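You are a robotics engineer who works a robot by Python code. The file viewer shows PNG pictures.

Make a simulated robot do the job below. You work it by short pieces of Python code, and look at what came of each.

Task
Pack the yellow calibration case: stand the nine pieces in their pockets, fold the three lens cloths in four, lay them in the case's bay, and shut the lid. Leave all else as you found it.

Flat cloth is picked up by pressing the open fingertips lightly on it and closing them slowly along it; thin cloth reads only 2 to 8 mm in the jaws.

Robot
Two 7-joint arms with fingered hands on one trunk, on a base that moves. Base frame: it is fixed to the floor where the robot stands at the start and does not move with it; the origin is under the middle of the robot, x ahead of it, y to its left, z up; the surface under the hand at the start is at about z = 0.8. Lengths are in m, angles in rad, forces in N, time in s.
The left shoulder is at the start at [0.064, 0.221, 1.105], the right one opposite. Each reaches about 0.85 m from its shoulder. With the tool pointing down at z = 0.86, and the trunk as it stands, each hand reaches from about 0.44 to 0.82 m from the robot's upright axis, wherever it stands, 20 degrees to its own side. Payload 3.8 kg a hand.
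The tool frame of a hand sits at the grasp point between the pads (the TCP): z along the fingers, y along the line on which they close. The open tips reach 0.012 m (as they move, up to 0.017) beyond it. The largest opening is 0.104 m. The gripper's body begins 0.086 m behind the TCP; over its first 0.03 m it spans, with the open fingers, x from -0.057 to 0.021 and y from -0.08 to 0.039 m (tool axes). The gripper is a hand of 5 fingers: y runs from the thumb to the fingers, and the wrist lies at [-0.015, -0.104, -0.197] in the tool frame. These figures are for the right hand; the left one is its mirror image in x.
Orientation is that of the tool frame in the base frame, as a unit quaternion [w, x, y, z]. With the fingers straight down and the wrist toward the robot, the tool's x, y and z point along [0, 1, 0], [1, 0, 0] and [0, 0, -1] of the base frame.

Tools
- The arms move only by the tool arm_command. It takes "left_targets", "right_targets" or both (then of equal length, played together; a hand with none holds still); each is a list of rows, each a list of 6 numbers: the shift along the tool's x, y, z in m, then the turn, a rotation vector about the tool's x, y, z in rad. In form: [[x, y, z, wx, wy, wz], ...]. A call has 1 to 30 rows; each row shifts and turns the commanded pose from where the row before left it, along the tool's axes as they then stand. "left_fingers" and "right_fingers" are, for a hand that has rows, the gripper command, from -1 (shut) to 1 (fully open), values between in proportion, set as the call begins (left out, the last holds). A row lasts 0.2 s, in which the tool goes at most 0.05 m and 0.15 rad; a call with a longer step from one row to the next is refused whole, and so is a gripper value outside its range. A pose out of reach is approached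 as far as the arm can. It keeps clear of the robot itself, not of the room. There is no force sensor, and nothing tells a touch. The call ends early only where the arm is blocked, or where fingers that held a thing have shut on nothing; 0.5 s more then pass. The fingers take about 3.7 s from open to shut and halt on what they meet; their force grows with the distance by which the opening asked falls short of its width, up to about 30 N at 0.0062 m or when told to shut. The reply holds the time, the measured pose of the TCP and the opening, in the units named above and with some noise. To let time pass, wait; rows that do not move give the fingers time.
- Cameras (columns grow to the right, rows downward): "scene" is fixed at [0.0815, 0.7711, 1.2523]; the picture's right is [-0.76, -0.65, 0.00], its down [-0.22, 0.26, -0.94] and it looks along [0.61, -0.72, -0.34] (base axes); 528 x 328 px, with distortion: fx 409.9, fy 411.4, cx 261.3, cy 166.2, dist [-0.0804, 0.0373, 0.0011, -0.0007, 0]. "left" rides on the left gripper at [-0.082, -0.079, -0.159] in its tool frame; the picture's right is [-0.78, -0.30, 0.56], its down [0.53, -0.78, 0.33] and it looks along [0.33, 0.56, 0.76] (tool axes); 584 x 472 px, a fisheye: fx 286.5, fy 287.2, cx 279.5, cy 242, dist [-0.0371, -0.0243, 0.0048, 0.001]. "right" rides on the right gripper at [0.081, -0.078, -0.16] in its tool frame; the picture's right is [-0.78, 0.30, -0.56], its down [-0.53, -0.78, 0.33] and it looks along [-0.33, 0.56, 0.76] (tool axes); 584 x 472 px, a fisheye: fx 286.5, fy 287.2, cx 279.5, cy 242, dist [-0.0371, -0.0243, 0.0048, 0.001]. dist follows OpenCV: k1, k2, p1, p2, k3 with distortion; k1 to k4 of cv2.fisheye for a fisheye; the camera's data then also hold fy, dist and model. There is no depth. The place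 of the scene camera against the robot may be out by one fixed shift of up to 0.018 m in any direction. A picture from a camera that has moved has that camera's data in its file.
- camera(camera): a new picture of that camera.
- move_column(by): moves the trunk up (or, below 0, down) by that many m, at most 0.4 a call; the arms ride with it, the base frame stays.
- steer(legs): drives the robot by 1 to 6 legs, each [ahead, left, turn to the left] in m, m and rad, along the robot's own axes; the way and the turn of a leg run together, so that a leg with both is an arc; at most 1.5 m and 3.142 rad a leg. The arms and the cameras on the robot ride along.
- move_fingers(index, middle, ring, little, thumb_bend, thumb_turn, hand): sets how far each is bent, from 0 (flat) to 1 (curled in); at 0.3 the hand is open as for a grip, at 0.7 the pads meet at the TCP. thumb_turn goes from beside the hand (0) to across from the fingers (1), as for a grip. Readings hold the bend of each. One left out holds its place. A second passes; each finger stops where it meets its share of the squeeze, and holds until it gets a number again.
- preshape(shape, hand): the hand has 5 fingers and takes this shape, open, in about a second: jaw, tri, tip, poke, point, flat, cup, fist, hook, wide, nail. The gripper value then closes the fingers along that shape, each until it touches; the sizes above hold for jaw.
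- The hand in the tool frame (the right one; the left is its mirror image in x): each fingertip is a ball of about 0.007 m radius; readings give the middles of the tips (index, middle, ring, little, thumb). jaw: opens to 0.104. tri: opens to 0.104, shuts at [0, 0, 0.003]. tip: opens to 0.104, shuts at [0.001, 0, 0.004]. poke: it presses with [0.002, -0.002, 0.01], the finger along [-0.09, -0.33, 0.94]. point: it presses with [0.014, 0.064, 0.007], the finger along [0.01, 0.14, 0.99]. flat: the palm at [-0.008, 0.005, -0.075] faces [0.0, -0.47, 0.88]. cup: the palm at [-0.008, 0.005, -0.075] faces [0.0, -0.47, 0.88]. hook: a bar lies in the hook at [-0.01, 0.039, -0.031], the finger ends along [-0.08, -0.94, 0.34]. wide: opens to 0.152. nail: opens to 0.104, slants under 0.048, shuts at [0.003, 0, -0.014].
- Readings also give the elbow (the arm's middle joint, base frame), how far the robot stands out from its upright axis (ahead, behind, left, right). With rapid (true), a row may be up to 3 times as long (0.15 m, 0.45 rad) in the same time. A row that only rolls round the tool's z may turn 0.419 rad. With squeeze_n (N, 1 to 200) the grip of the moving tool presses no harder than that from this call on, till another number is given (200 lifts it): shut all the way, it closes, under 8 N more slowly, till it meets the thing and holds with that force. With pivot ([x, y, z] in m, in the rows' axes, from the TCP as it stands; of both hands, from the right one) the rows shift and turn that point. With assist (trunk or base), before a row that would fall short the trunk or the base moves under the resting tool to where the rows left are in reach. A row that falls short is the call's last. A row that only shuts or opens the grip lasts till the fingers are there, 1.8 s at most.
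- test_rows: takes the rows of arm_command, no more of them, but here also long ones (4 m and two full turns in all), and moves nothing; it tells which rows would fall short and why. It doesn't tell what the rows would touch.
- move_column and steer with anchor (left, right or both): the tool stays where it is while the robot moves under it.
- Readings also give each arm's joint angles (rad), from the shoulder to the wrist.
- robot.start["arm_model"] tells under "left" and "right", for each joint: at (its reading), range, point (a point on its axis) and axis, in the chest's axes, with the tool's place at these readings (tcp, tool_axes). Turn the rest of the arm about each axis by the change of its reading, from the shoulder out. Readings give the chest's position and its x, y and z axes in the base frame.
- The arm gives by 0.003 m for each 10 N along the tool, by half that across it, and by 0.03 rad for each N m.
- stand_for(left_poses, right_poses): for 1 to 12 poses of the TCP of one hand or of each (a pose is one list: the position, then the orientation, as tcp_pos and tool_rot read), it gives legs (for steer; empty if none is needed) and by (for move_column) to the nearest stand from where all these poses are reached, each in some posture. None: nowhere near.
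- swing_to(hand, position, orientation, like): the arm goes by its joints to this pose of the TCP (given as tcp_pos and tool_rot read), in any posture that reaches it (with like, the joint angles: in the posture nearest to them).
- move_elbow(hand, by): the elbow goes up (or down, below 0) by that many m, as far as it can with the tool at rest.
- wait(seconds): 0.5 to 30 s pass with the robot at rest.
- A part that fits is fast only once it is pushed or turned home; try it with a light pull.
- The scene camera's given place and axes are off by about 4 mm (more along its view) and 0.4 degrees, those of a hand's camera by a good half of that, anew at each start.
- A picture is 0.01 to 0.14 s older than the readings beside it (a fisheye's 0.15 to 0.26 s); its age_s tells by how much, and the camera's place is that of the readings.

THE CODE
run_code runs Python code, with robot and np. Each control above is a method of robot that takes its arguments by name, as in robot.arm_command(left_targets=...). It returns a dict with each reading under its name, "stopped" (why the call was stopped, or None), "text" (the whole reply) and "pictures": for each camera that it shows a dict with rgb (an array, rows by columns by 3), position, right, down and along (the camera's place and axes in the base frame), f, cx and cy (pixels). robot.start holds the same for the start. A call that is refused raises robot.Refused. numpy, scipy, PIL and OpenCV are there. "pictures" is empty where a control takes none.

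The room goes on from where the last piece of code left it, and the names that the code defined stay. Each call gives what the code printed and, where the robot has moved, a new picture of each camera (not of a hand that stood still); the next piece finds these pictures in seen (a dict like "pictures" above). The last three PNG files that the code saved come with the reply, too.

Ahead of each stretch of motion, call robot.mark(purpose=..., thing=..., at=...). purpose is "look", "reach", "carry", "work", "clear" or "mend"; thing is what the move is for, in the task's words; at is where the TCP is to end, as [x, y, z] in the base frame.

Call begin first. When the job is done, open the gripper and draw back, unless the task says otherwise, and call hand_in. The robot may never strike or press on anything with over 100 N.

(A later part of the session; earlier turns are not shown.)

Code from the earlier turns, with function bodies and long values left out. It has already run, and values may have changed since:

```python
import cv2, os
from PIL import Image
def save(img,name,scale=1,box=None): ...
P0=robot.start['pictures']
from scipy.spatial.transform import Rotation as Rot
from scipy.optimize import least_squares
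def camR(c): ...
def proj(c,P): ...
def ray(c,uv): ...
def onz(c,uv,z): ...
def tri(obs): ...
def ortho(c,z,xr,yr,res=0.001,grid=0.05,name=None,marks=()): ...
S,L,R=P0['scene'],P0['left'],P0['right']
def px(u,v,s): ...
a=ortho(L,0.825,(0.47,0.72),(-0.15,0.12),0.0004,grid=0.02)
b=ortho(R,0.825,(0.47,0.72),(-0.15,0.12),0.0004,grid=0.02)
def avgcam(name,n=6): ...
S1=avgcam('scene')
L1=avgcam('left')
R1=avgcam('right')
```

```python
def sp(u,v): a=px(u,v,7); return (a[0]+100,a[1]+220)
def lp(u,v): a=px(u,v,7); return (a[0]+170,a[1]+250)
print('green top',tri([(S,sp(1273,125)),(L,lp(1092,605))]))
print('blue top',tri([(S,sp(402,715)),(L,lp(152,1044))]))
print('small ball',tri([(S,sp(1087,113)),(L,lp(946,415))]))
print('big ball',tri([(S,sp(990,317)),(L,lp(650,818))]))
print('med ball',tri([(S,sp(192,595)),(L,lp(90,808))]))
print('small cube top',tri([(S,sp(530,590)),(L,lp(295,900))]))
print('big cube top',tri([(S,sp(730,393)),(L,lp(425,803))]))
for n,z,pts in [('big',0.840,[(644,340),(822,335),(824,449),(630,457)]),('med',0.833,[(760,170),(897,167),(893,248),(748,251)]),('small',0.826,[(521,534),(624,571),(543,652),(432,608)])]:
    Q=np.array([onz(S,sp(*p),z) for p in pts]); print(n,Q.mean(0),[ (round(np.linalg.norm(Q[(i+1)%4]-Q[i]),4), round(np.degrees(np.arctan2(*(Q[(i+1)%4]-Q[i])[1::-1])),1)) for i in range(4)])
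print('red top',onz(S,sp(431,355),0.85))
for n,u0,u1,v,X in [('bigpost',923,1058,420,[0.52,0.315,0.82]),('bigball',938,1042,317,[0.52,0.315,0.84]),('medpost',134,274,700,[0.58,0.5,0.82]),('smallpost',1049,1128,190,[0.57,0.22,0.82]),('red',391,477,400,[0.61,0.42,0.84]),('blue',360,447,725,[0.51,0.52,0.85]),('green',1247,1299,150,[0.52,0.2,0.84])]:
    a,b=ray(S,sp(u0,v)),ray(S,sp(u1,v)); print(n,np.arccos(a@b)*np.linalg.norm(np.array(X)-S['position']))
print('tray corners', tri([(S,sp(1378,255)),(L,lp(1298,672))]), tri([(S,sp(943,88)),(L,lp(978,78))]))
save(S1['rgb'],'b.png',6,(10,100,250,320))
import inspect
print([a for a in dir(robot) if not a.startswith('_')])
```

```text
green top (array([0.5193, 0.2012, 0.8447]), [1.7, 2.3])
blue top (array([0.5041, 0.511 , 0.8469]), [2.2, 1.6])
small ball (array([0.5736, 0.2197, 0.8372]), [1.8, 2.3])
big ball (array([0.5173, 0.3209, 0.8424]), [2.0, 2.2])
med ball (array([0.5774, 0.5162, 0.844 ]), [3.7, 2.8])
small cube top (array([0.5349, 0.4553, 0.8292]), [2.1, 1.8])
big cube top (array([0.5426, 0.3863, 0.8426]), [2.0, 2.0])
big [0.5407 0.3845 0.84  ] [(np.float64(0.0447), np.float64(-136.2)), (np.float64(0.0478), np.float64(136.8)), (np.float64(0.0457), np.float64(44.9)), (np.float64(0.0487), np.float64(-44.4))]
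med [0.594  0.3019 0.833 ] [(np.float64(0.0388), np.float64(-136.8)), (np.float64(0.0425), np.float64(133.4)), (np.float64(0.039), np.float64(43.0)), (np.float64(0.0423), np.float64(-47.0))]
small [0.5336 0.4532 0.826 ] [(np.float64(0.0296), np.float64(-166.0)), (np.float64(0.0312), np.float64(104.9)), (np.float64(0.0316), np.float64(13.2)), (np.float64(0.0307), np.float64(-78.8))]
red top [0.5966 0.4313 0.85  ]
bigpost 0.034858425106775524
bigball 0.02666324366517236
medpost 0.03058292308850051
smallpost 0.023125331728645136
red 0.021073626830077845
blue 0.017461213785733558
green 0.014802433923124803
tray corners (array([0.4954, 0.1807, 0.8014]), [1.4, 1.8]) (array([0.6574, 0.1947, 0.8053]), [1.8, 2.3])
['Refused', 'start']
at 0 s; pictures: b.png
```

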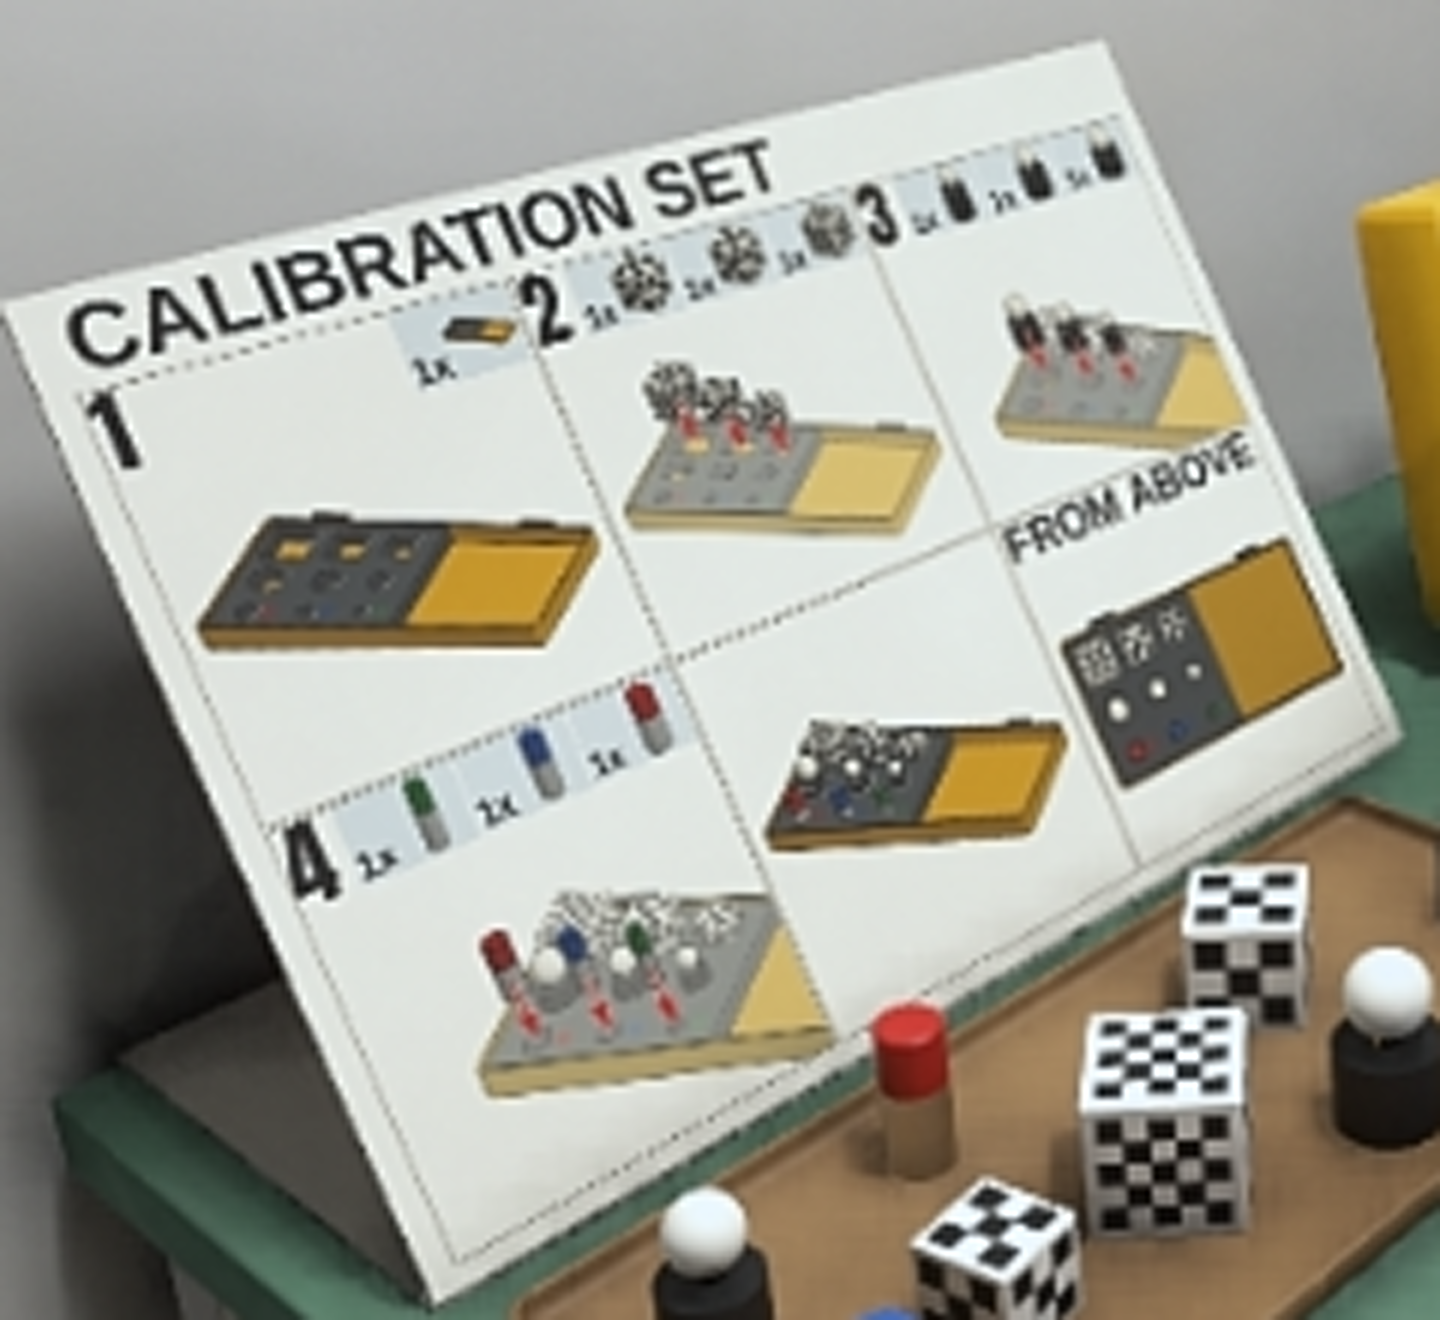

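```python
from scipy.spatial.transform import Slerp
import time
def q2R(q): return Rot.from_quat([q[1],q[2],q[3],q[0]]).as_matrix()
def R2q(Rm):
    q=Rot.from_matrix(Rm).as_quat(); return [float(q[3]),float(q[0]),float(q[1]),float(q[2])]
def Rd(yaw,pitch=0,roll=0):
    """tool down, tool y along heading yaw (deg); pitch>0: fingers point more along heading (about tool x); roll about tool y"""
    a=np.radians(yaw)
    M=np.array([[-np.sin(a),np.cos(a),0],[np.cos(a),np.sin(a),0],[0,0,-1.]]).T
    return M@Rot.from_rotvec([-np.radians(pitch),0,0]).as_matrix()@Rot.from_rotvec([0,np.radians(roll),0]).as_matrix()
last=dict(robot.start)
def meas(h,r=None):
    r=r or last; return np.array(r[h+'_tcp_pos'],float),q2R(r[h+'_tool_rot'])
CMD={h:meas(h) for h in ('left','right')}
def upd(r,sync=()):
    global last
    last=r
    for h in sync: CMD[h]=meas(h)
    return r
def show(h=None):
    for k in ([h] if h else ['left','right']):
        p,Rm=meas(k); c=CMD[k]
        print(k,'p',p,'yaw %.1f'%np.degrees(np.arctan2(Rm[1,1],Rm[0,1])),'z',Rm[:,2],'w',last[k+'_width'],'err mm',np.round((p-c[0])*1000,1),'rot',np.round(Rot.from_matrix(Rm@c[1].T).as_rotvec(),3),'q',last[k+'_joint angles'],'elb',last[k+'_elbow'])
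    print('t',last['time_s'],'stopped',last['stopped'],'chest',last['chest position'],'base',last['robot x, y, heading'])
def dense(start,wps,blend=0.03):
    """polyline through waypoints (p,R) with rounded corners -> dense samples"""
    pts=[start]+list(wps); P=[];Q=[]
    for (p0,R0),(p1,R1) in zip(pts[:-1],pts[1:]):
        w=Rot.from_matrix(R0.T@R1).as_rotvec(); n=int(max(np.linalg.norm(np.array(p1)-p0)/0.002,np.linalg.norm(w)/0.006,1))
        for i in range(n):
            P.append(np.array(p0)+(np.array(p1)-p0)*i/n); Q.append(R0@Rot.from_rotvec(w*i/n).as_matrix())
    P.append(np.array(pts[-1][0],float)); Q.append(pts[-1][1]); P=np.array(P);Q=np.array(Q)
    k=int(blend/0.002/2)
    if k>0 and len(pts)>2:
        P2=P.copy();Q2=Q.copy()
        for i in range(len(P)):
            kk=min(k,i,len(P)-1-i)
            P2[i]=P[i-kk:i+kk+1].mean(0); U,_,V=np.linalg.svd(Q[i-kk:i+kk+1].mean(0)); Q2[i]=U@V
        P,Q=P2,Q2
    return P,Q
def arclen(P,Q,v,w):
    d=np.linalg.norm(np.diff(P,axis=0),axis=1)/v
    a=np.array([Rot.from_matrix(Q[i].T@Q[i+1]).magnitude() for i in range(len(Q)-1)])/w
    return np.r_[0,np.cumsum(np.maximum(np.maximum(d,a),1e-9))]
def nrows(T,ease): 
    return max(1,int(np.ceil(T+(1.0 if ease and T>1 else 0)-1e-6)))
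def sample(P,Q,s,n,ease=True):
    wts=np.ones(n)
    if ease and n>=3: wts[0]=wts[-1]=0.5
    t=np.cumsum(wts)/wts.sum()*s[-1]
    sl=Slerp(s,Rot.from_matrix(Q)); t=np.minimum(t,s[-1])
    return [(np.array([np.interp(x,s,P[:,j]) for j in range(3)]),sl(x).as_matrix()) for x in t]
def torows(start,poses):
    rows=[];p,Rm=start
    for p1,R1 in poses:
        rows.append([float(x) for x in np.r_[Rm.T@(p1-p),Rot.from_matrix(Rm.T@R1).as_rotvec()]]); p,Rm=p1,R1
    return rows
def op(w): return float(np.clip(2*w/0.104-1,-1,1))
def play(poses,fing={},**kw):
    n=len(next(iter(poses.values()))); r=None
    for i0 in range(0,n,30):
        args=dict(kw)
        for h,ps in poses.items():
            args[h+'_targets']=torows(CMD[h],ps[i0:i0+30])
            if fing.get(h) is not None and i0==0: args[h+'_fingers']=fing[h]
        r=upd(robot.arm_command(**args))
        for h,ps in poses.items(): CMD[h]=ps[i0:i0+30][-1]
        if r['stopped']:
            print('STOPPED',r['stopped']); print(r['text'][:600])
            for h in poses: CMD[h]=meas(h)
            break
    return r
def fixw(h,wps):
    out=[];Rm=CMD[h][1]
    for x in wps:
        if len(x)==2: Rm=x[1]; out.append((np.array(x[0],float),Rm))
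        else: out.append((np.array(x,float),Rm))
    return out
def go(left=None,right=None,lf=None,rf=None,v=0.04,w=0.13,blend=0.04,ease=True,minrows=1,**kw):
    D={}
    for h,wps in (('left',left),('right',right)):
        if wps is not None:
            P,Q=dense(CMD[h],fixw(h,wps),blend); D[h]=(P,Q,arclen(P,Q,v,w))
    n=max([nrows(d[2][-1],ease) for d in D.values()]+[minrows])
    return play({h:sample(*d,n,ease) for h,d in D.items()},{'left':lf,'right':rf},**kw)
def grip(lf=None,rf=None,n=1,**kw):
    poses={h:[CMD[h]]*n for h,f in (('left',lf),('right',rf)) if f is not None}
    return play(poses,{'left':lf,'right':rf},**kw)
def test(left=None,right=None):
    args={}
    for h,wps in (('left',left),('right',right)):
        if wps is not None: args[h+'_targets']=torows(CMD[h],fixw(h,wps))
    r=robot.test_rows(**args); return r
r=test(left=[([0.542,0.386,0.93],Rd(-46)),[0.542,0.386,0.835],[0.542,0.386,0.92],([0.635,0.046,0.92],Rd(3)),[0.635,0.046,0.835],[0.645,-0.075,0.835],[0.53,-0.08,0.835]])
print(r['text'] if 'text' in r else r)
print('chart TR',tri([(S,px(583,320,3)),(L,px(518,245,2.5))]))
print('chart TL',tri([(S,px(30,450,3)),(L,px(205,640,2.5))]))
for n,a,b in [('lid BL rim',(888,525),(260,281)),('lid BR rim',(1252,238),(645,521)),('base BL',(900,540),(249,297)),('base BR',(1260,251),(636,531)),('base FL',(1052,775),(110,458)),('lid TL rim',(724,343),(335,93)),('lid TR rim',(1180,38),(790,372)),('latch L',(937,152),(519,165)),('latch R',(1031,94),(617,225)),('inner BL',(872,462),(305,255)),('inner BR',(1203,213),(648,470))]:
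    print(n,tri([(L,px(*a,2.5)),(R,px(*b,2.5))]))
```

```text
every row is in reach
left fingertips at the last pose, as now bent (base frame): [[0.588, -0.083, 0.832], [0.588, -0.066, 0.831], [0.588, -0.049, 0.835], [0.585, -0.034, 0.854], [0.471, -0.083, 0.833]]
chart TR (array([0.8247, 0.1476, 1.0606]), [1.6, 2.4])
chart TL (array([0.8039, 0.5633, 1.0602]), [3.2, 2.2])
lid BL rim (array([0.6722, 0.0836, 0.8393]), [1.1, 0.9])
lid BR rim (array([ 0.7068, -0.2913,  0.8231]), [0.3, 0.3])
base BL (array([0.6612, 0.0828, 0.8318]), [2.1, 1.7])
base BR (array([ 0.697 , -0.2896,  0.8179]), [0.2, 0.2])
base FL (array([0.4914, 0.0716, 0.8273]), [2.0, 1.5])
lid TL rim (array([0.7089, 0.0889, 0.9996]), [0.6, 0.5])
lid TR rim (array([ 0.7471, -0.2885,  0.9913]), [1.5, 1.4])
latch L (array([ 0.7275, -0.0595,  1.0093]), [1.2, 0.9])
latch R (array([ 0.7378, -0.1351,  1.0057]), [1.5, 1.3])
inner BL (array([0.7123, 0.0703, 0.8479]), [1.2, 1.0])
inner BR (array([ 0.7459, -0.2719,  0.831 ]), [0.0, 0.0])
at 0 s; pictures: scene
```

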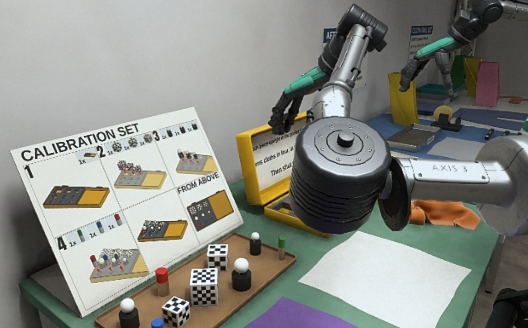

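```python
PIC={'S0':S1,'L0':L1,'R0':R1}
robot.mark(purpose='reach',thing='large cube',at=[0.542,0.386,0.835])
r=upd(robot.preshape(shape='tri',hand='left'))
print(r['left_bend'],r['left_fingertips'],r['left_width'])
r=go(left=[([0.535,0.375,0.925],Rd(-46))],lf=op(0.068))
show('left'); print(r['left_bend'],r['left_fingertips'],r['left_width'], r['pictures'].keys())
```

```text
[0.31, 0.3, 0.92, 0.92, 0.3, 0.97] [[-0.0079, 0.0569, 0.0029], [0.0089, 0.0599, 0.0047], [0.0256, -0.008, -0.0498], [0.0353, -0.009, -0.0558], [-0.0002, -0.059, 0.0016]] 0.1021
left p [0.5344 0.376  0.9248] yaw -46.1 z [-0.0015 -0.0071 -1.    ] w 0.07 err mm [-0.6  1.  -0.2] rot [-0.007  0.001 -0.001] q [1.279, 1.354, -0.963, 1.6, 1.855, -1.176, -0.646] elb [0.1482, 0.5011, 1.0801]
t 3.0 stopped None chest [0.0249, -0.0001, 1.1123] base [-0.0033, -0.0032, 0.003]
[0.44, 0.44, 0.95, 0.96, 0.43, 0.99] [[-0.0088, 0.041, 0.0041], [0.0088, 0.0411, 0.0039], [0.0256, -0.007, -0.0551], [0.0378, -0.0079, -0.0607], [-0.0004, -0.0418, 0.0037]] 0.07 dict_keys([])
at 3 s; pictures: scene, left
```

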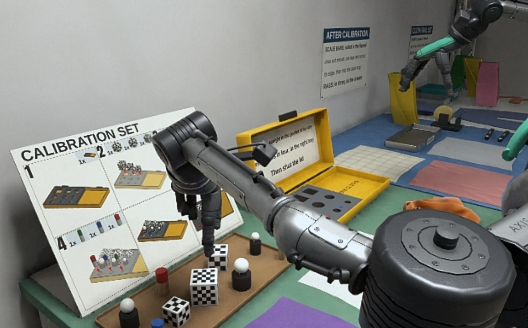

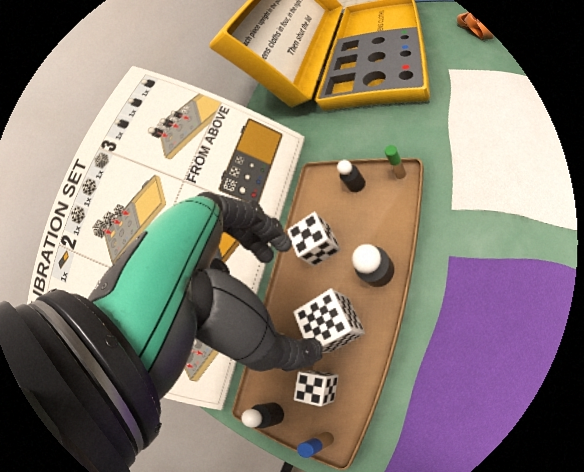

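```python
def snap(name,key,n=4):
    c=avgcam(name,n)
    if name!='scene': c['tool']=meas(name); c['hand']=name
    PIC[key]=c; return c
L2=snap('left','L2'); S2=snap('scene','S2')
save(L2['rgb'],'a.png',5,(225,135,455,472))
save(L2['rgb'],'b.png',7,(290,0,500,150))
save(S2['rgb'],'c.png',6,(225,100,430,250))
print(L2['position'])
```

```text
[0.4211 0.3774 1.0836]
at 3 s; pictures: a.png, b.png, c.png
```

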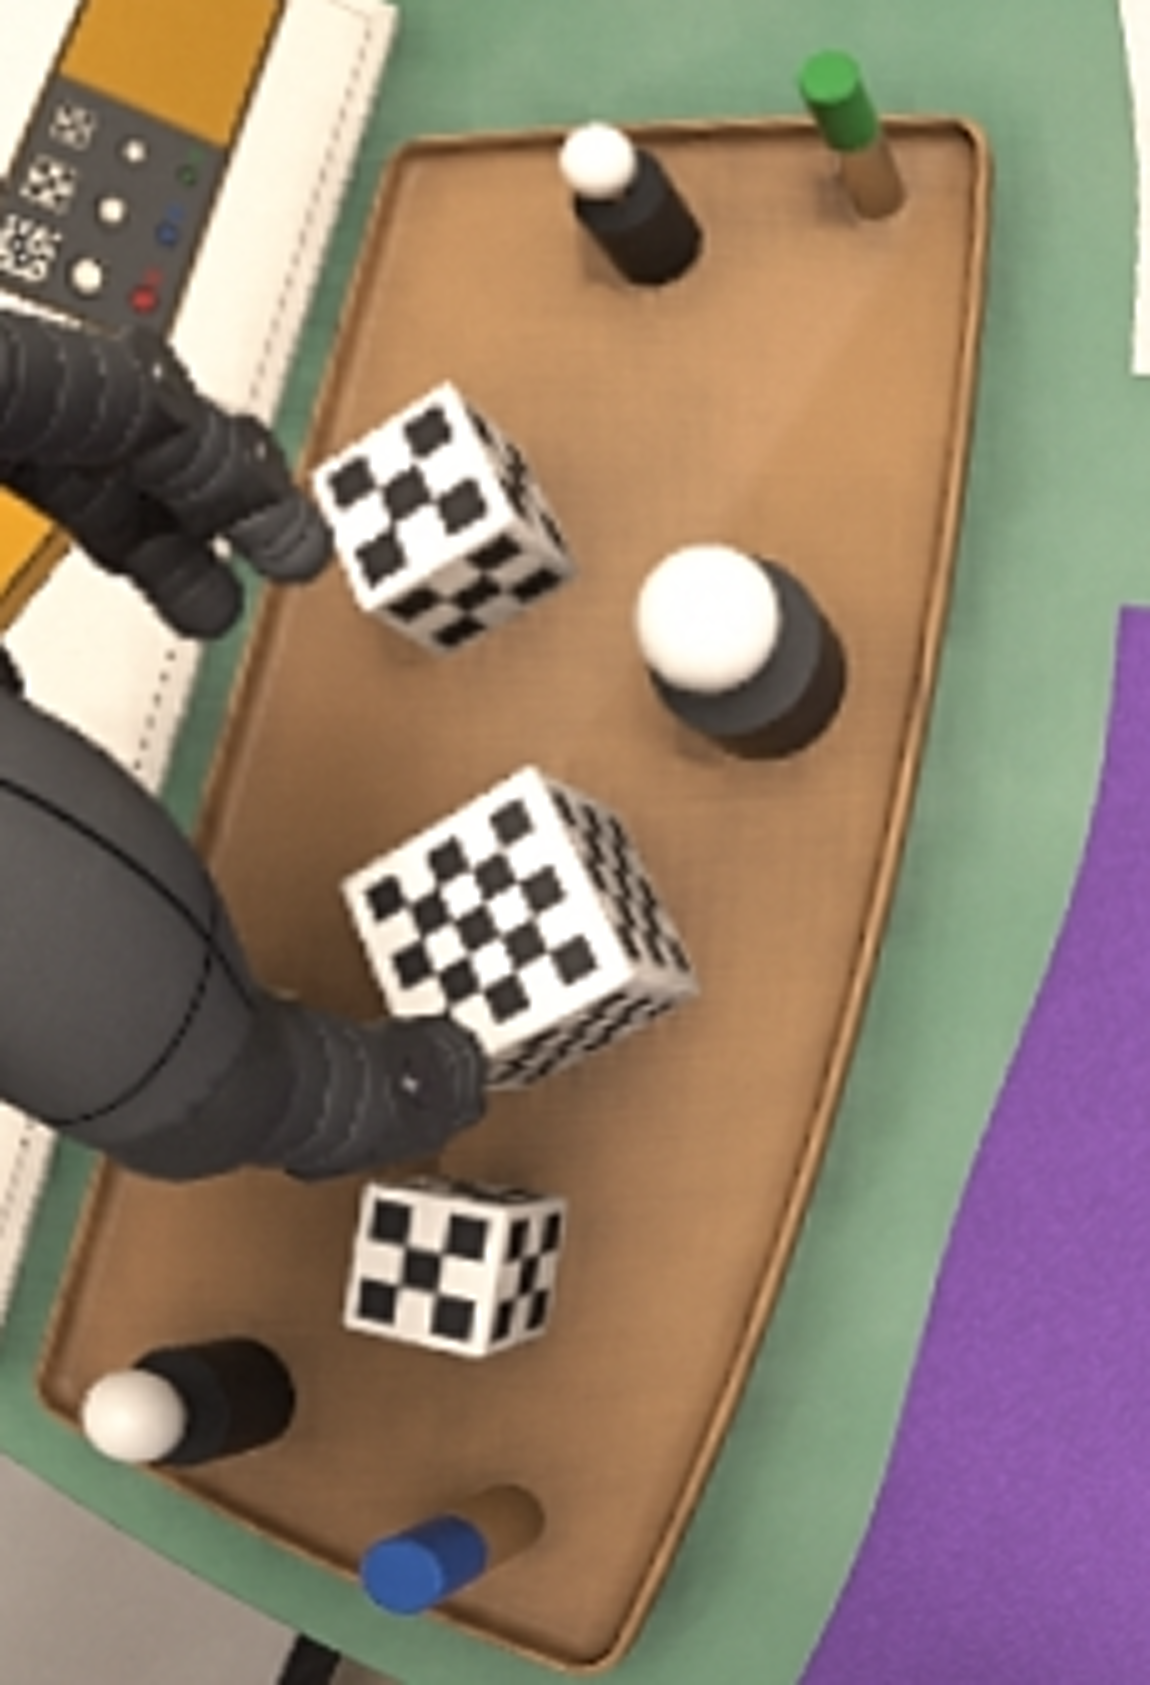

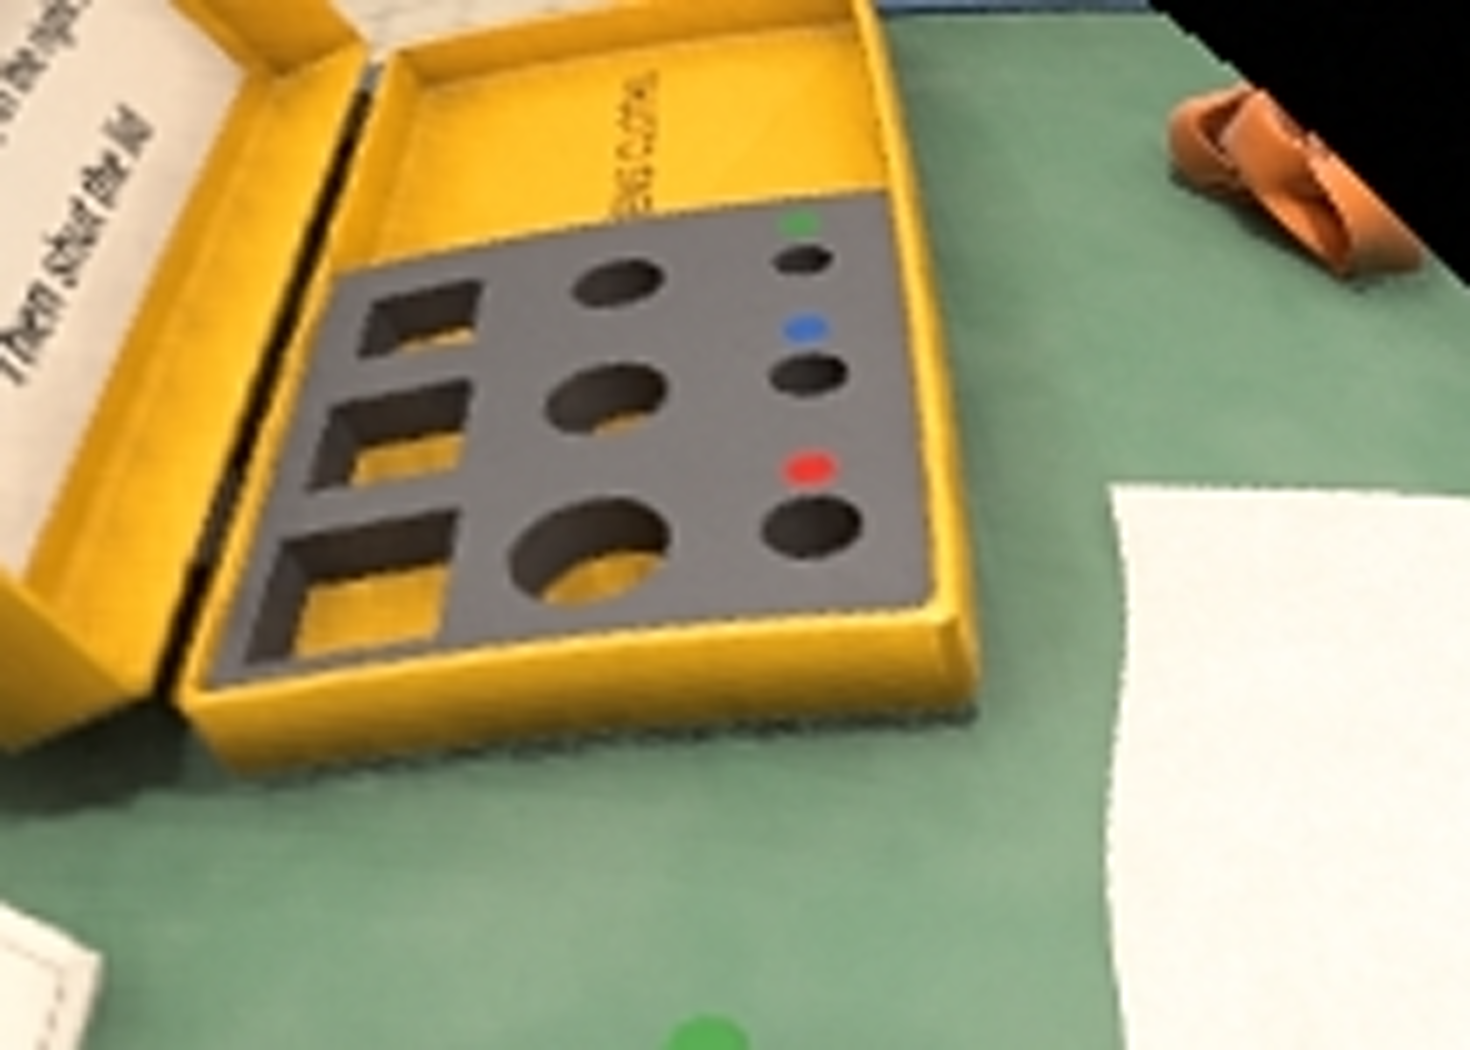

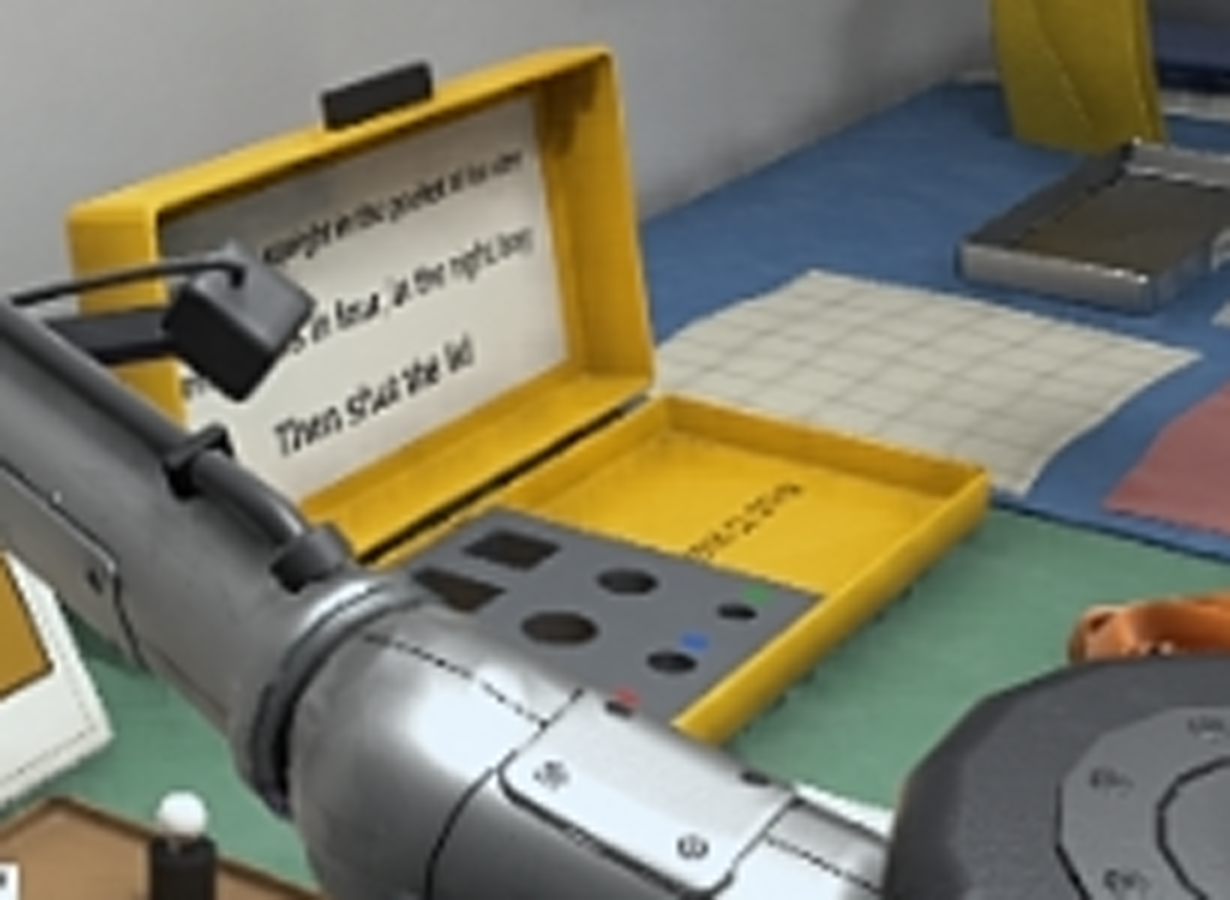

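```python
def cr(box,s): return lambda u,v:(px(u,v,s)[0]+box[0],px(u,v,s)[1]+box[1])
a2=cr((225,135),5); b2=cr((290,0),7); c2=cr((225,100),6); f25=cr((0,0),2.5); f3=cr((0,0),3)
def oL(u,v): return tuple(proj(L,[0.72-v*0.0004,0.12-u*0.0004,0.825]))
def oR(u,v): return tuple(proj(R,[0.72-v*0.0004,0.12-(u-675)*0.0004,0.825]))
OBS={
'reddot':{'L0':oL(259.5,479),'R0':oR(927,494),'L2':b2(810,468)},
'bluedot':{'L0':oL(415,469),'R0':oR(1085,485),'L2':b2(806,328),'S0':c2(695,641)},
'greendot':{'L0':oL(560,460),'R0':oR(1233,475),'L2':b2(799,223),'S0':c2(759,594)},
'h_red':{'L0':oL(207,484),'R0':oR(875,499),'L2':b2(812,527)},
'h_blue':{'L0':oL(362,473),'R0':oR(1032,489),'L2':b2(808,374),'S0':c2(672,661)},
'h_green':{'L0':oL(507,463),'R0':oR(1180,479),'L2':b2(803,259),'S0':c2(737,611)},
'h_p3':{'L0':oL(198,356),'R0':oR(867,370),'L2':b2(590,551)},
'h_p2':{'L0':oL(353,345),'R0':oR(1024,359),'L2':b2(606,399),'S0':c2(560,628)},
'h_p1':{'L0':oL(498,335),'R0':oR(1171,349),'L2':b2(618,282),'S0':c2(628,581)},
'h_c3':{'L0':oL(188,211),'R0':oR(857,226),'L2':b2(355,586)},
'h_c2':{'L0':oL(343,201),'R0':oR(1016,213),'L2':b2(391,434)},
'h_c1':{'L0':oL(488,192),'R0':oR(1163,205),'L2':b2(423,319),'S0':c2(512,548)},
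'wFR':{'S0':f3(1075,693),'L0':f25(1198,751),'R0':f25(160,577),'L2':b2(1110,484)},
'wFL':{'S0':f3(895,845),'L0':lp(1157,943),'L2':a2(1134,373)},
'pFR':{'S0':sp(1282,533),'L0':lp(972,1040),'L2':a2(1120,605)},
'green':{'S0':sp(1273,125),'L0':lp(1092,605),'R0':f25(39,326),'L2':a2(830,79)},
'blue':{'S0':sp(402,715),'L0':lp(152,1044),'L2':a2(402,1576)},
'p1':{'S0':sp(1087,113),'L0':lp(946,415),'R0':f25(78,280),'L2':a2(597,160)},
'p2':{'S0':sp(192,595),'L2':a2(134,1416)},
'p3':{'S0':sp(990,317),'L2':a2(708,617)},
'c1':{'S0':sp(530,590),'L0':lp(295,900),'L2':a2(421,1269)},
'c2':{'S0':sp(824,207),'L2':a2(405,494)},
'c3':{'S0':sp(730,393),'L0':lp(425,803),'L2':a2(476,929)},
'chart':{'S0':c2(112,738),'L0':f25(831,582),'R0':f25(221,271),'L2':b2(103,957)},
}
PLANES=[['reddot','bluedot','greendot']+[k for k in OBS if k.startswith('h_')],['wFR','wFL','pFR']]
def adj(c,x):
    d=dict(c); M=camR(c)@Rot.from_rotvec(x[3:6]).as_matrix().T
    d['position']=c['position']+x[:3]; d['right'],d['down'],d['along']=M; return d
def mount(c,m):
    M=camR(c); return adj(c,np.r_[M.T@m[:3],M.T@m[3:]])
def BA():
    cams=sorted({k for o in OBS.values() for k in o}); names=list(OBS)
    X0=np.array([tri([(PIC[k],uv) for k,uv in OBS[n].items()])[0] for n in names])
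    nc=len(cams)
    def unpack(x):
        mL,mR=x[:6],x[6:12]; cc={}
        for i,k in enumerate(cams):
            c=PIC[k]
            if k[0]=='L': c=mount(c,mL)
            if k[0]=='R': c=mount(c,mR)
            cc[k]=adj(c,x[12+6*i:18+6*i])
        return cc,x[12+6*nc:].reshape(-1,3)
    def res(x):
        cc,X=unpack(x); r=[]
        for k in cams:
            idx=[i for i,n in enumerate(names) if k in OBS[n]]
            r.append(((proj(cc[k],X[idx])-np.array([OBS[names[i]][k] for i in idx]))/0.35).ravel())
        r.append(x[:12]/np.tile([.002]*3+[.004]*3,2))
        for i,k in enumerate(cams):
            r.append(x[12+6*i:18+6*i]/np.array([.008]*3+[.006]*3 if k[0]=='S' else [.0015]*3+[.003]*3 if k[0]=='L' else [.003]*3+[.004]*3))
        for pl in PLANES:
            z=X[[names.index(n) for n in pl],2]; r.append((z-z.mean())/0.0004)
        return np.concatenate(r)
    s=least_squares(res,np.r_[np.zeros(12+6*nc),X0.ravel()],loss='soft_l1',x_scale=0.003)
    cc,X=unpack(s.x)
    print('mounts',s.x[:12])
    for i,k in enumerate(cams): print(k,s.x[12+6*i:18+6*i])
    for n,p in zip(names,X): print(n,p,{k:round(float(np.linalg.norm(proj(cc[k],p)-uv)),1) for k,uv in OBS[n].items()})
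    return cc,dict(zip(names,X)),s.x
CC,PT,xx=BA()
for n,pts in [('c3',[(532,766),(342,886),(634,970)]),('c2',[(450,382),(310,477),(367,610),(511,515)]),('c1',[(366,1182),(345,1328),(484,1356),(508,1202)])]:
    Q=np.array([onz(CC['L2'],a2(*p),PT[n][2]) for p in pts]); print(n,[ (round(float(np.linalg.norm(Q[(i+1)%len(Q)]-Q[i])),4), round(float(np.degrees(np.arctan2(*(Q[(i+1)%len(Q)]-Q[i])[1::-1]))),1)) for i in range(len(Q))])
print('red',onz(CC['S0'],sp(431,355),PT['blue'][2]))
```

```text
mounts [-0.0007  0.0014 -0.001   0.0009 -0.0018  0.0007 -0.     -0.0001  0.0018 -0.0002  0.0011 -0.0003]
L0 [-0.0013  0.     -0.0002 -0.0003  0.0024 -0.0038]
L2 [ 0.0006  0.0001  0.0006 -0.0012 -0.0051  0.003 ]
R0 [ 0.0024 -0.0008 -0.0033 -0.0011 -0.0003 -0.0003]
S0 [ 0.0002  0.0029  0.0066  0.0044 -0.0006  0.0033]
reddot [0.5265 0.0168 0.8193] {'L0': 0.1, 'R0': 0.2, 'L2': 0.2}
bluedot [ 0.5303 -0.0464  0.8193] {'L0': 0.1, 'R0': 0.2, 'L2': 0.1, 'S0': 0.2}
greendot [ 0.534  -0.1054  0.8192] {'L0': 0.2, 'R0': 0.2, 'L2': 0.1, 'S0': 0.1}
h_red [0.5247 0.0381 0.819 ] {'L0': 0.1, 'R0': 0.0, 'L2': 0.2}
h_blue [ 0.5288 -0.0249  0.8191] {'L0': 0.1, 'R0': 0.1, 'L2': 0.1, 'S0': 0.0}
h_green [ 0.5326 -0.084   0.8191] {'L0': 0.1, 'R0': 0.1, 'L2': 0.1, 'S0': 0.1}
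h_p3 [0.5766 0.0415 0.819 ] {'L0': 0.1, 'R0': 0.1, 'L2': 0.2}
h_p2 [ 0.5809 -0.0215  0.8191] {'L0': 0.0, 'R0': 0.0, 'L2': 0.2, 'S0': 0.1}
h_p1 [ 0.5846 -0.0806  0.8192] {'L0': 0.1, 'R0': 0.1, 'L2': 0.1, 'S0': 0.1}
h_c3 [0.6349 0.0454 0.8191] {'L0': 0.4, 'R0': 0.4, 'L2': 0.1}
h_c2 [ 0.6394 -0.018   0.8191] {'L0': 0.1, 'R0': 0.2, 'L2': 0.0}
h_c1 [ 0.6426 -0.077   0.8191] {'L0': 0.2, 'R0': 0.2, 'L2': 0.3, 'S0': 0.2}
wFR [ 0.4597 -0.0101  0.7936] {'S0': 0.5, 'L0': 0.3, 'R0': 0.1, 'L2': 0.4}
wFL [0.4523 0.2397 0.7936] {'S0': 0.2, 'L0': 0.2, 'L2': 0.0}
pFR [0.4471 0.2919 0.7937] {'S0': 0.2, 'L0': 0.4, 'L2': 0.1}
green [0.5196 0.2041 0.8462] {'S0': 0.4, 'L0': 0.3, 'R0': 0.4, 'L2': 0.4}
blue [0.5056 0.5145 0.8483] {'S0': 0.0, 'L0': 0.1, 'L2': 0.1}
p1 [0.5747 0.2223 0.8382] {'S0': 0.2, 'L0': 0.1, 'R0': 0.5, 'L2': 0.2}
p2 [0.5794 0.5183 0.8419] {'S0': 0.0, 'L2': 0.0}
p3 [0.5192 0.3226 0.8429] {'S0': 0.1, 'L2': 0.1}
c1 [0.5362 0.459  0.8307] {'S0': 0.1, 'L0': 0.2, 'L2': 0.1}
c2 [0.5973 0.3076 0.8374] {'S0': 0.1, 'L2': 0.1}
c3 [0.5442 0.3899 0.8441] {'S0': 0.3, 'L0': 0.2, 'L2': 0.3}
chart [0.6848 0.1409 0.7992] {'S0': 0.4, 'L0': 0.2, 'R0': 0.7, 'L2': 0.3}
c3 [(0.0459, 46.6), (0.0644, -177.3), (0.0446, -42.7)]
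c2 [(0.0394, 43.1), (0.0383, 135.0), (0.0375, -135.9), (0.0376, -47.7)]
c1 [(0.032, 104.5), (0.0315, -165.0), (0.0322, -75.8), (0.0317, 15.3)]
red [0.6073 0.4317 0.8483]
at 3 s; pictures: none, as the robot has not moved
```

```python
Rg=Rd(-43.5)
r=go(left=[([0.5445,0.3895,0.885],Rg),[0.5445,0.3895,0.838]],v=0.03)
show('left')
c=snap('left','t',2)
save(c['rgb'],'a.png',5,(200,170,400,400))
```

```text
left p [0.544  0.39   0.8384] yaw -43.6 z [-0.006   0.0039 -1.    ] w 0.07 err mm [-0.5  0.5  0.4] rot [ 0.004  0.006 -0.002] q [1.18, 1.323, -1.073, 1.52, 1.852, -0.986, -0.733] elb [0.152, 0.4979, 1.0651]
t 4.4 stopped None chest [0.0246, 0.0, 1.1133] base [-0.0033, -0.0032, 0.003]
at 4 s; pictures: scene, left, a.png
```

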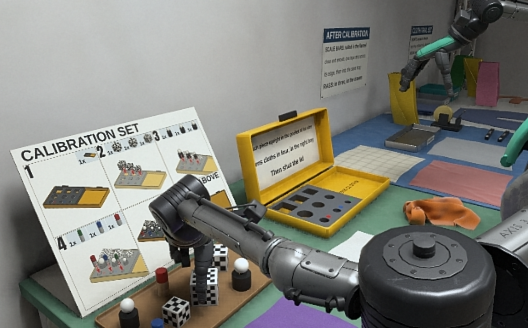

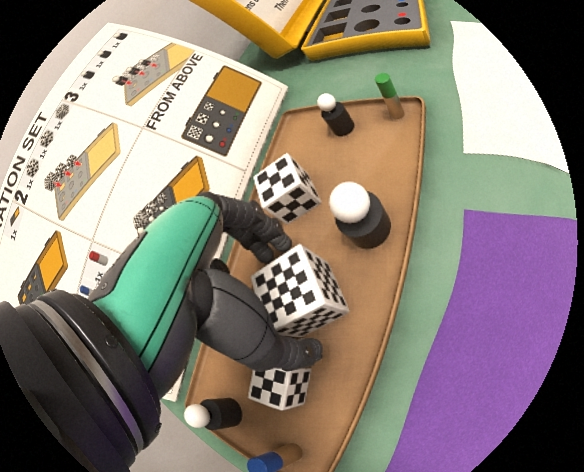

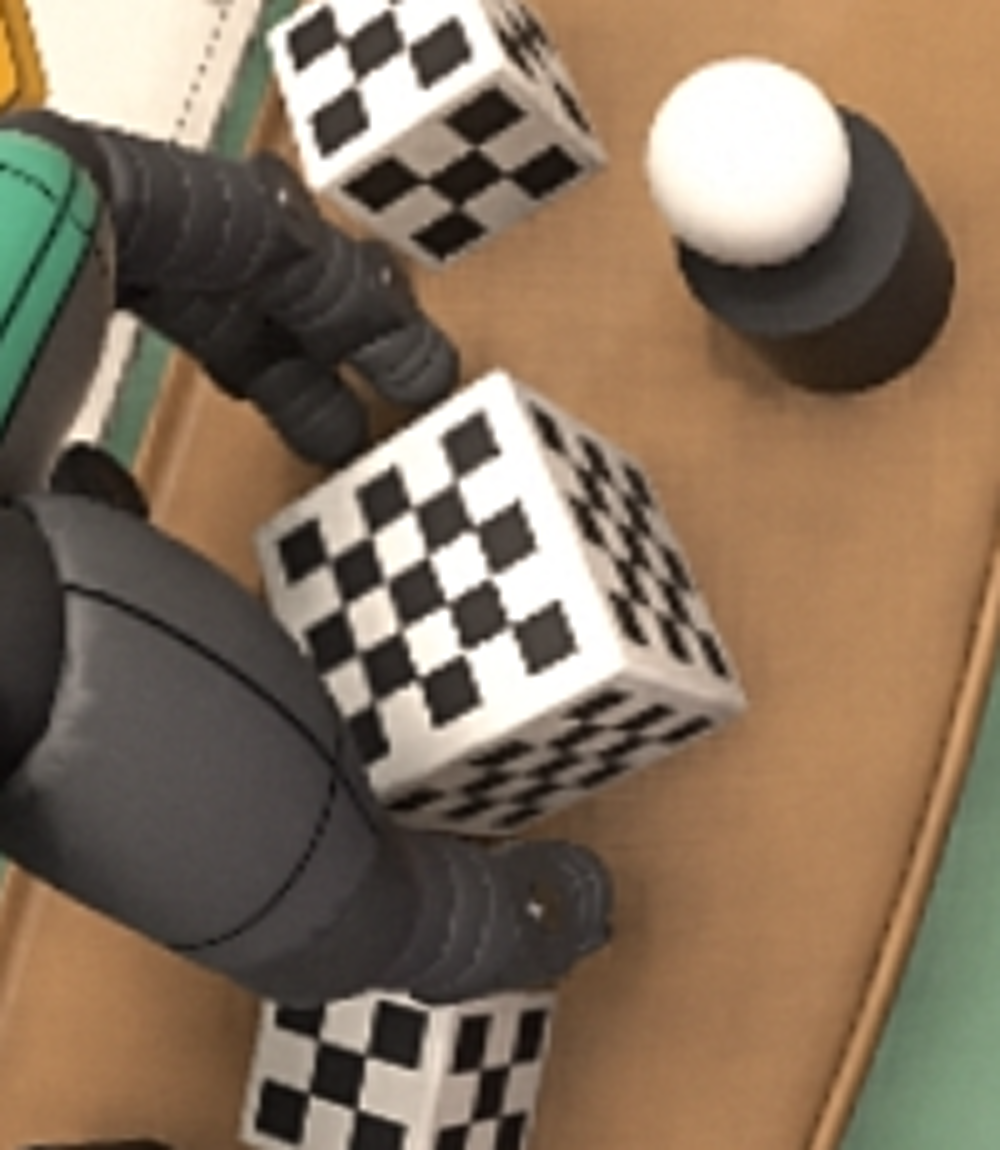

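```python
PIC['L3']=PIC['t']
r=grip(lf=-1,squeeze_n=12)
show('left'); print(r['left_bend'],r['left_fingertips'])
c=snap('left','L4',3)
save(c['rgb'],'a.png',5,(200,170,400,400))
```

```text
left p [0.5441 0.3899 0.8386] yaw -43.6 z [-0.006   0.0039 -1.    ] w 0.0385 err mm [-0.4  0.4  0.6] rot [ 0.004  0.006 -0.002] q [1.18, 1.325, -1.073, 1.522, 1.852, -0.986, -0.733] elb [0.152, 0.4979, 1.0651]
t 6.5 stopped None chest [0.0247, 0.0, 1.1133] base [-0.0033, -0.0032, 0.003]
[0.56, 0.57, 0.99, 1.0, 0.55, 1.0] [[-0.0084, 0.0244, 0.0039], [0.0095, 0.024, 0.004], [0.0248, -0.0069, -0.0608], [0.0361, -0.007, -0.0671], [0.0, -0.032, 0.0029]]
at 6 s; pictures: scene, left, a.png
```

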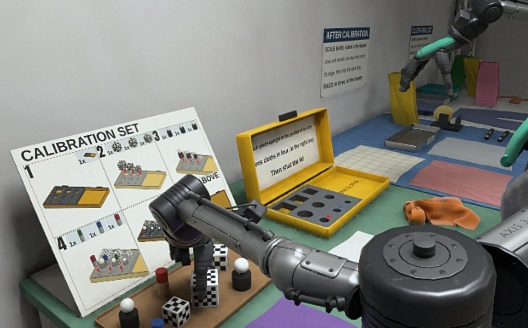

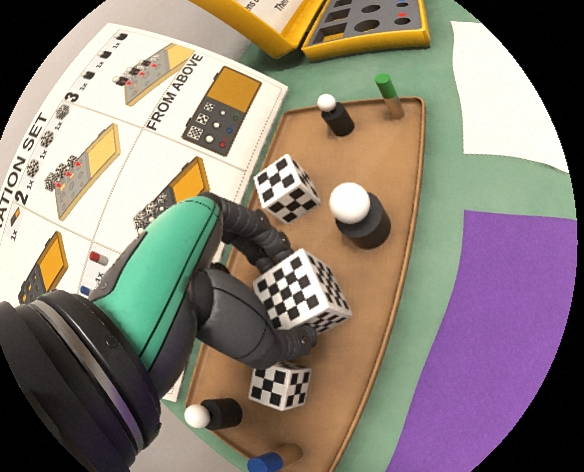

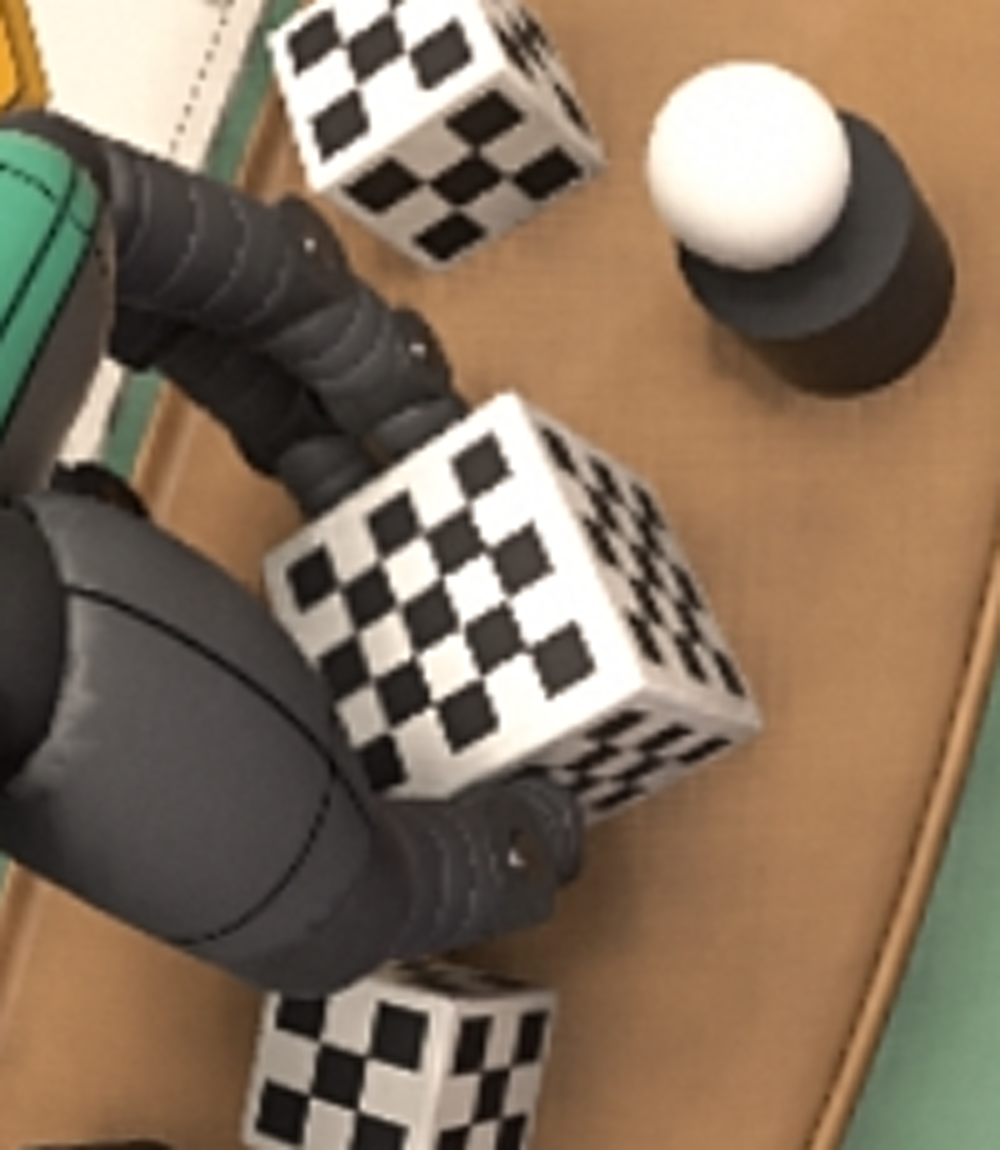

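```python
robot.mark(purpose='carry',thing='large cube',at=[0.638,0.0455,0.84])
Rp=Rd(3.6)
r=go(left=[([0.5445,0.3895,0.92],Rg),([0.605,0.07,0.915],Rp),[0.638,0.0455,0.895],[0.638,0.0455,0.868]],v=0.04)
show('left'); print(r['left_fingertips'])
c=snap('left','L5',3); c2_=snap('right','R5',3); s=snap('scene','S5',3)
save(c['rgb'],'a.png',5,(200,170,440,400))
save(c2_['rgb'],'b.png',7,(30,70,190,230))
save(s['rgb'],'c.png',7,(220,120,380,250))
```

```text
left p [0.6381 0.0462 0.8676] yaw 3.7 z [-0.0001  0.0028 -1.    ] w 0.0385 err mm [ 0.1  0.7 -0.4] rot [0.003 0.    0.002] q [1.491, 0.422, -1.321, 1.475, 0.742, -1.37, 1.1] elb [0.334, 0.3149, 1.038]
t 9.6 stopped None chest [0.0251, 0.0001, 1.1122] base [-0.0033, -0.0032, 0.003]
[[-0.0084, 0.0244, 0.0039], [0.008, 0.0237, 0.0041], [0.0256, -0.004, -0.0663], [0.037, -0.0049, -0.0713], [-0.0017, -0.0324, 0.0025]]
at 10 s; pictures: scene, left, a.png, b.png, c.png
```

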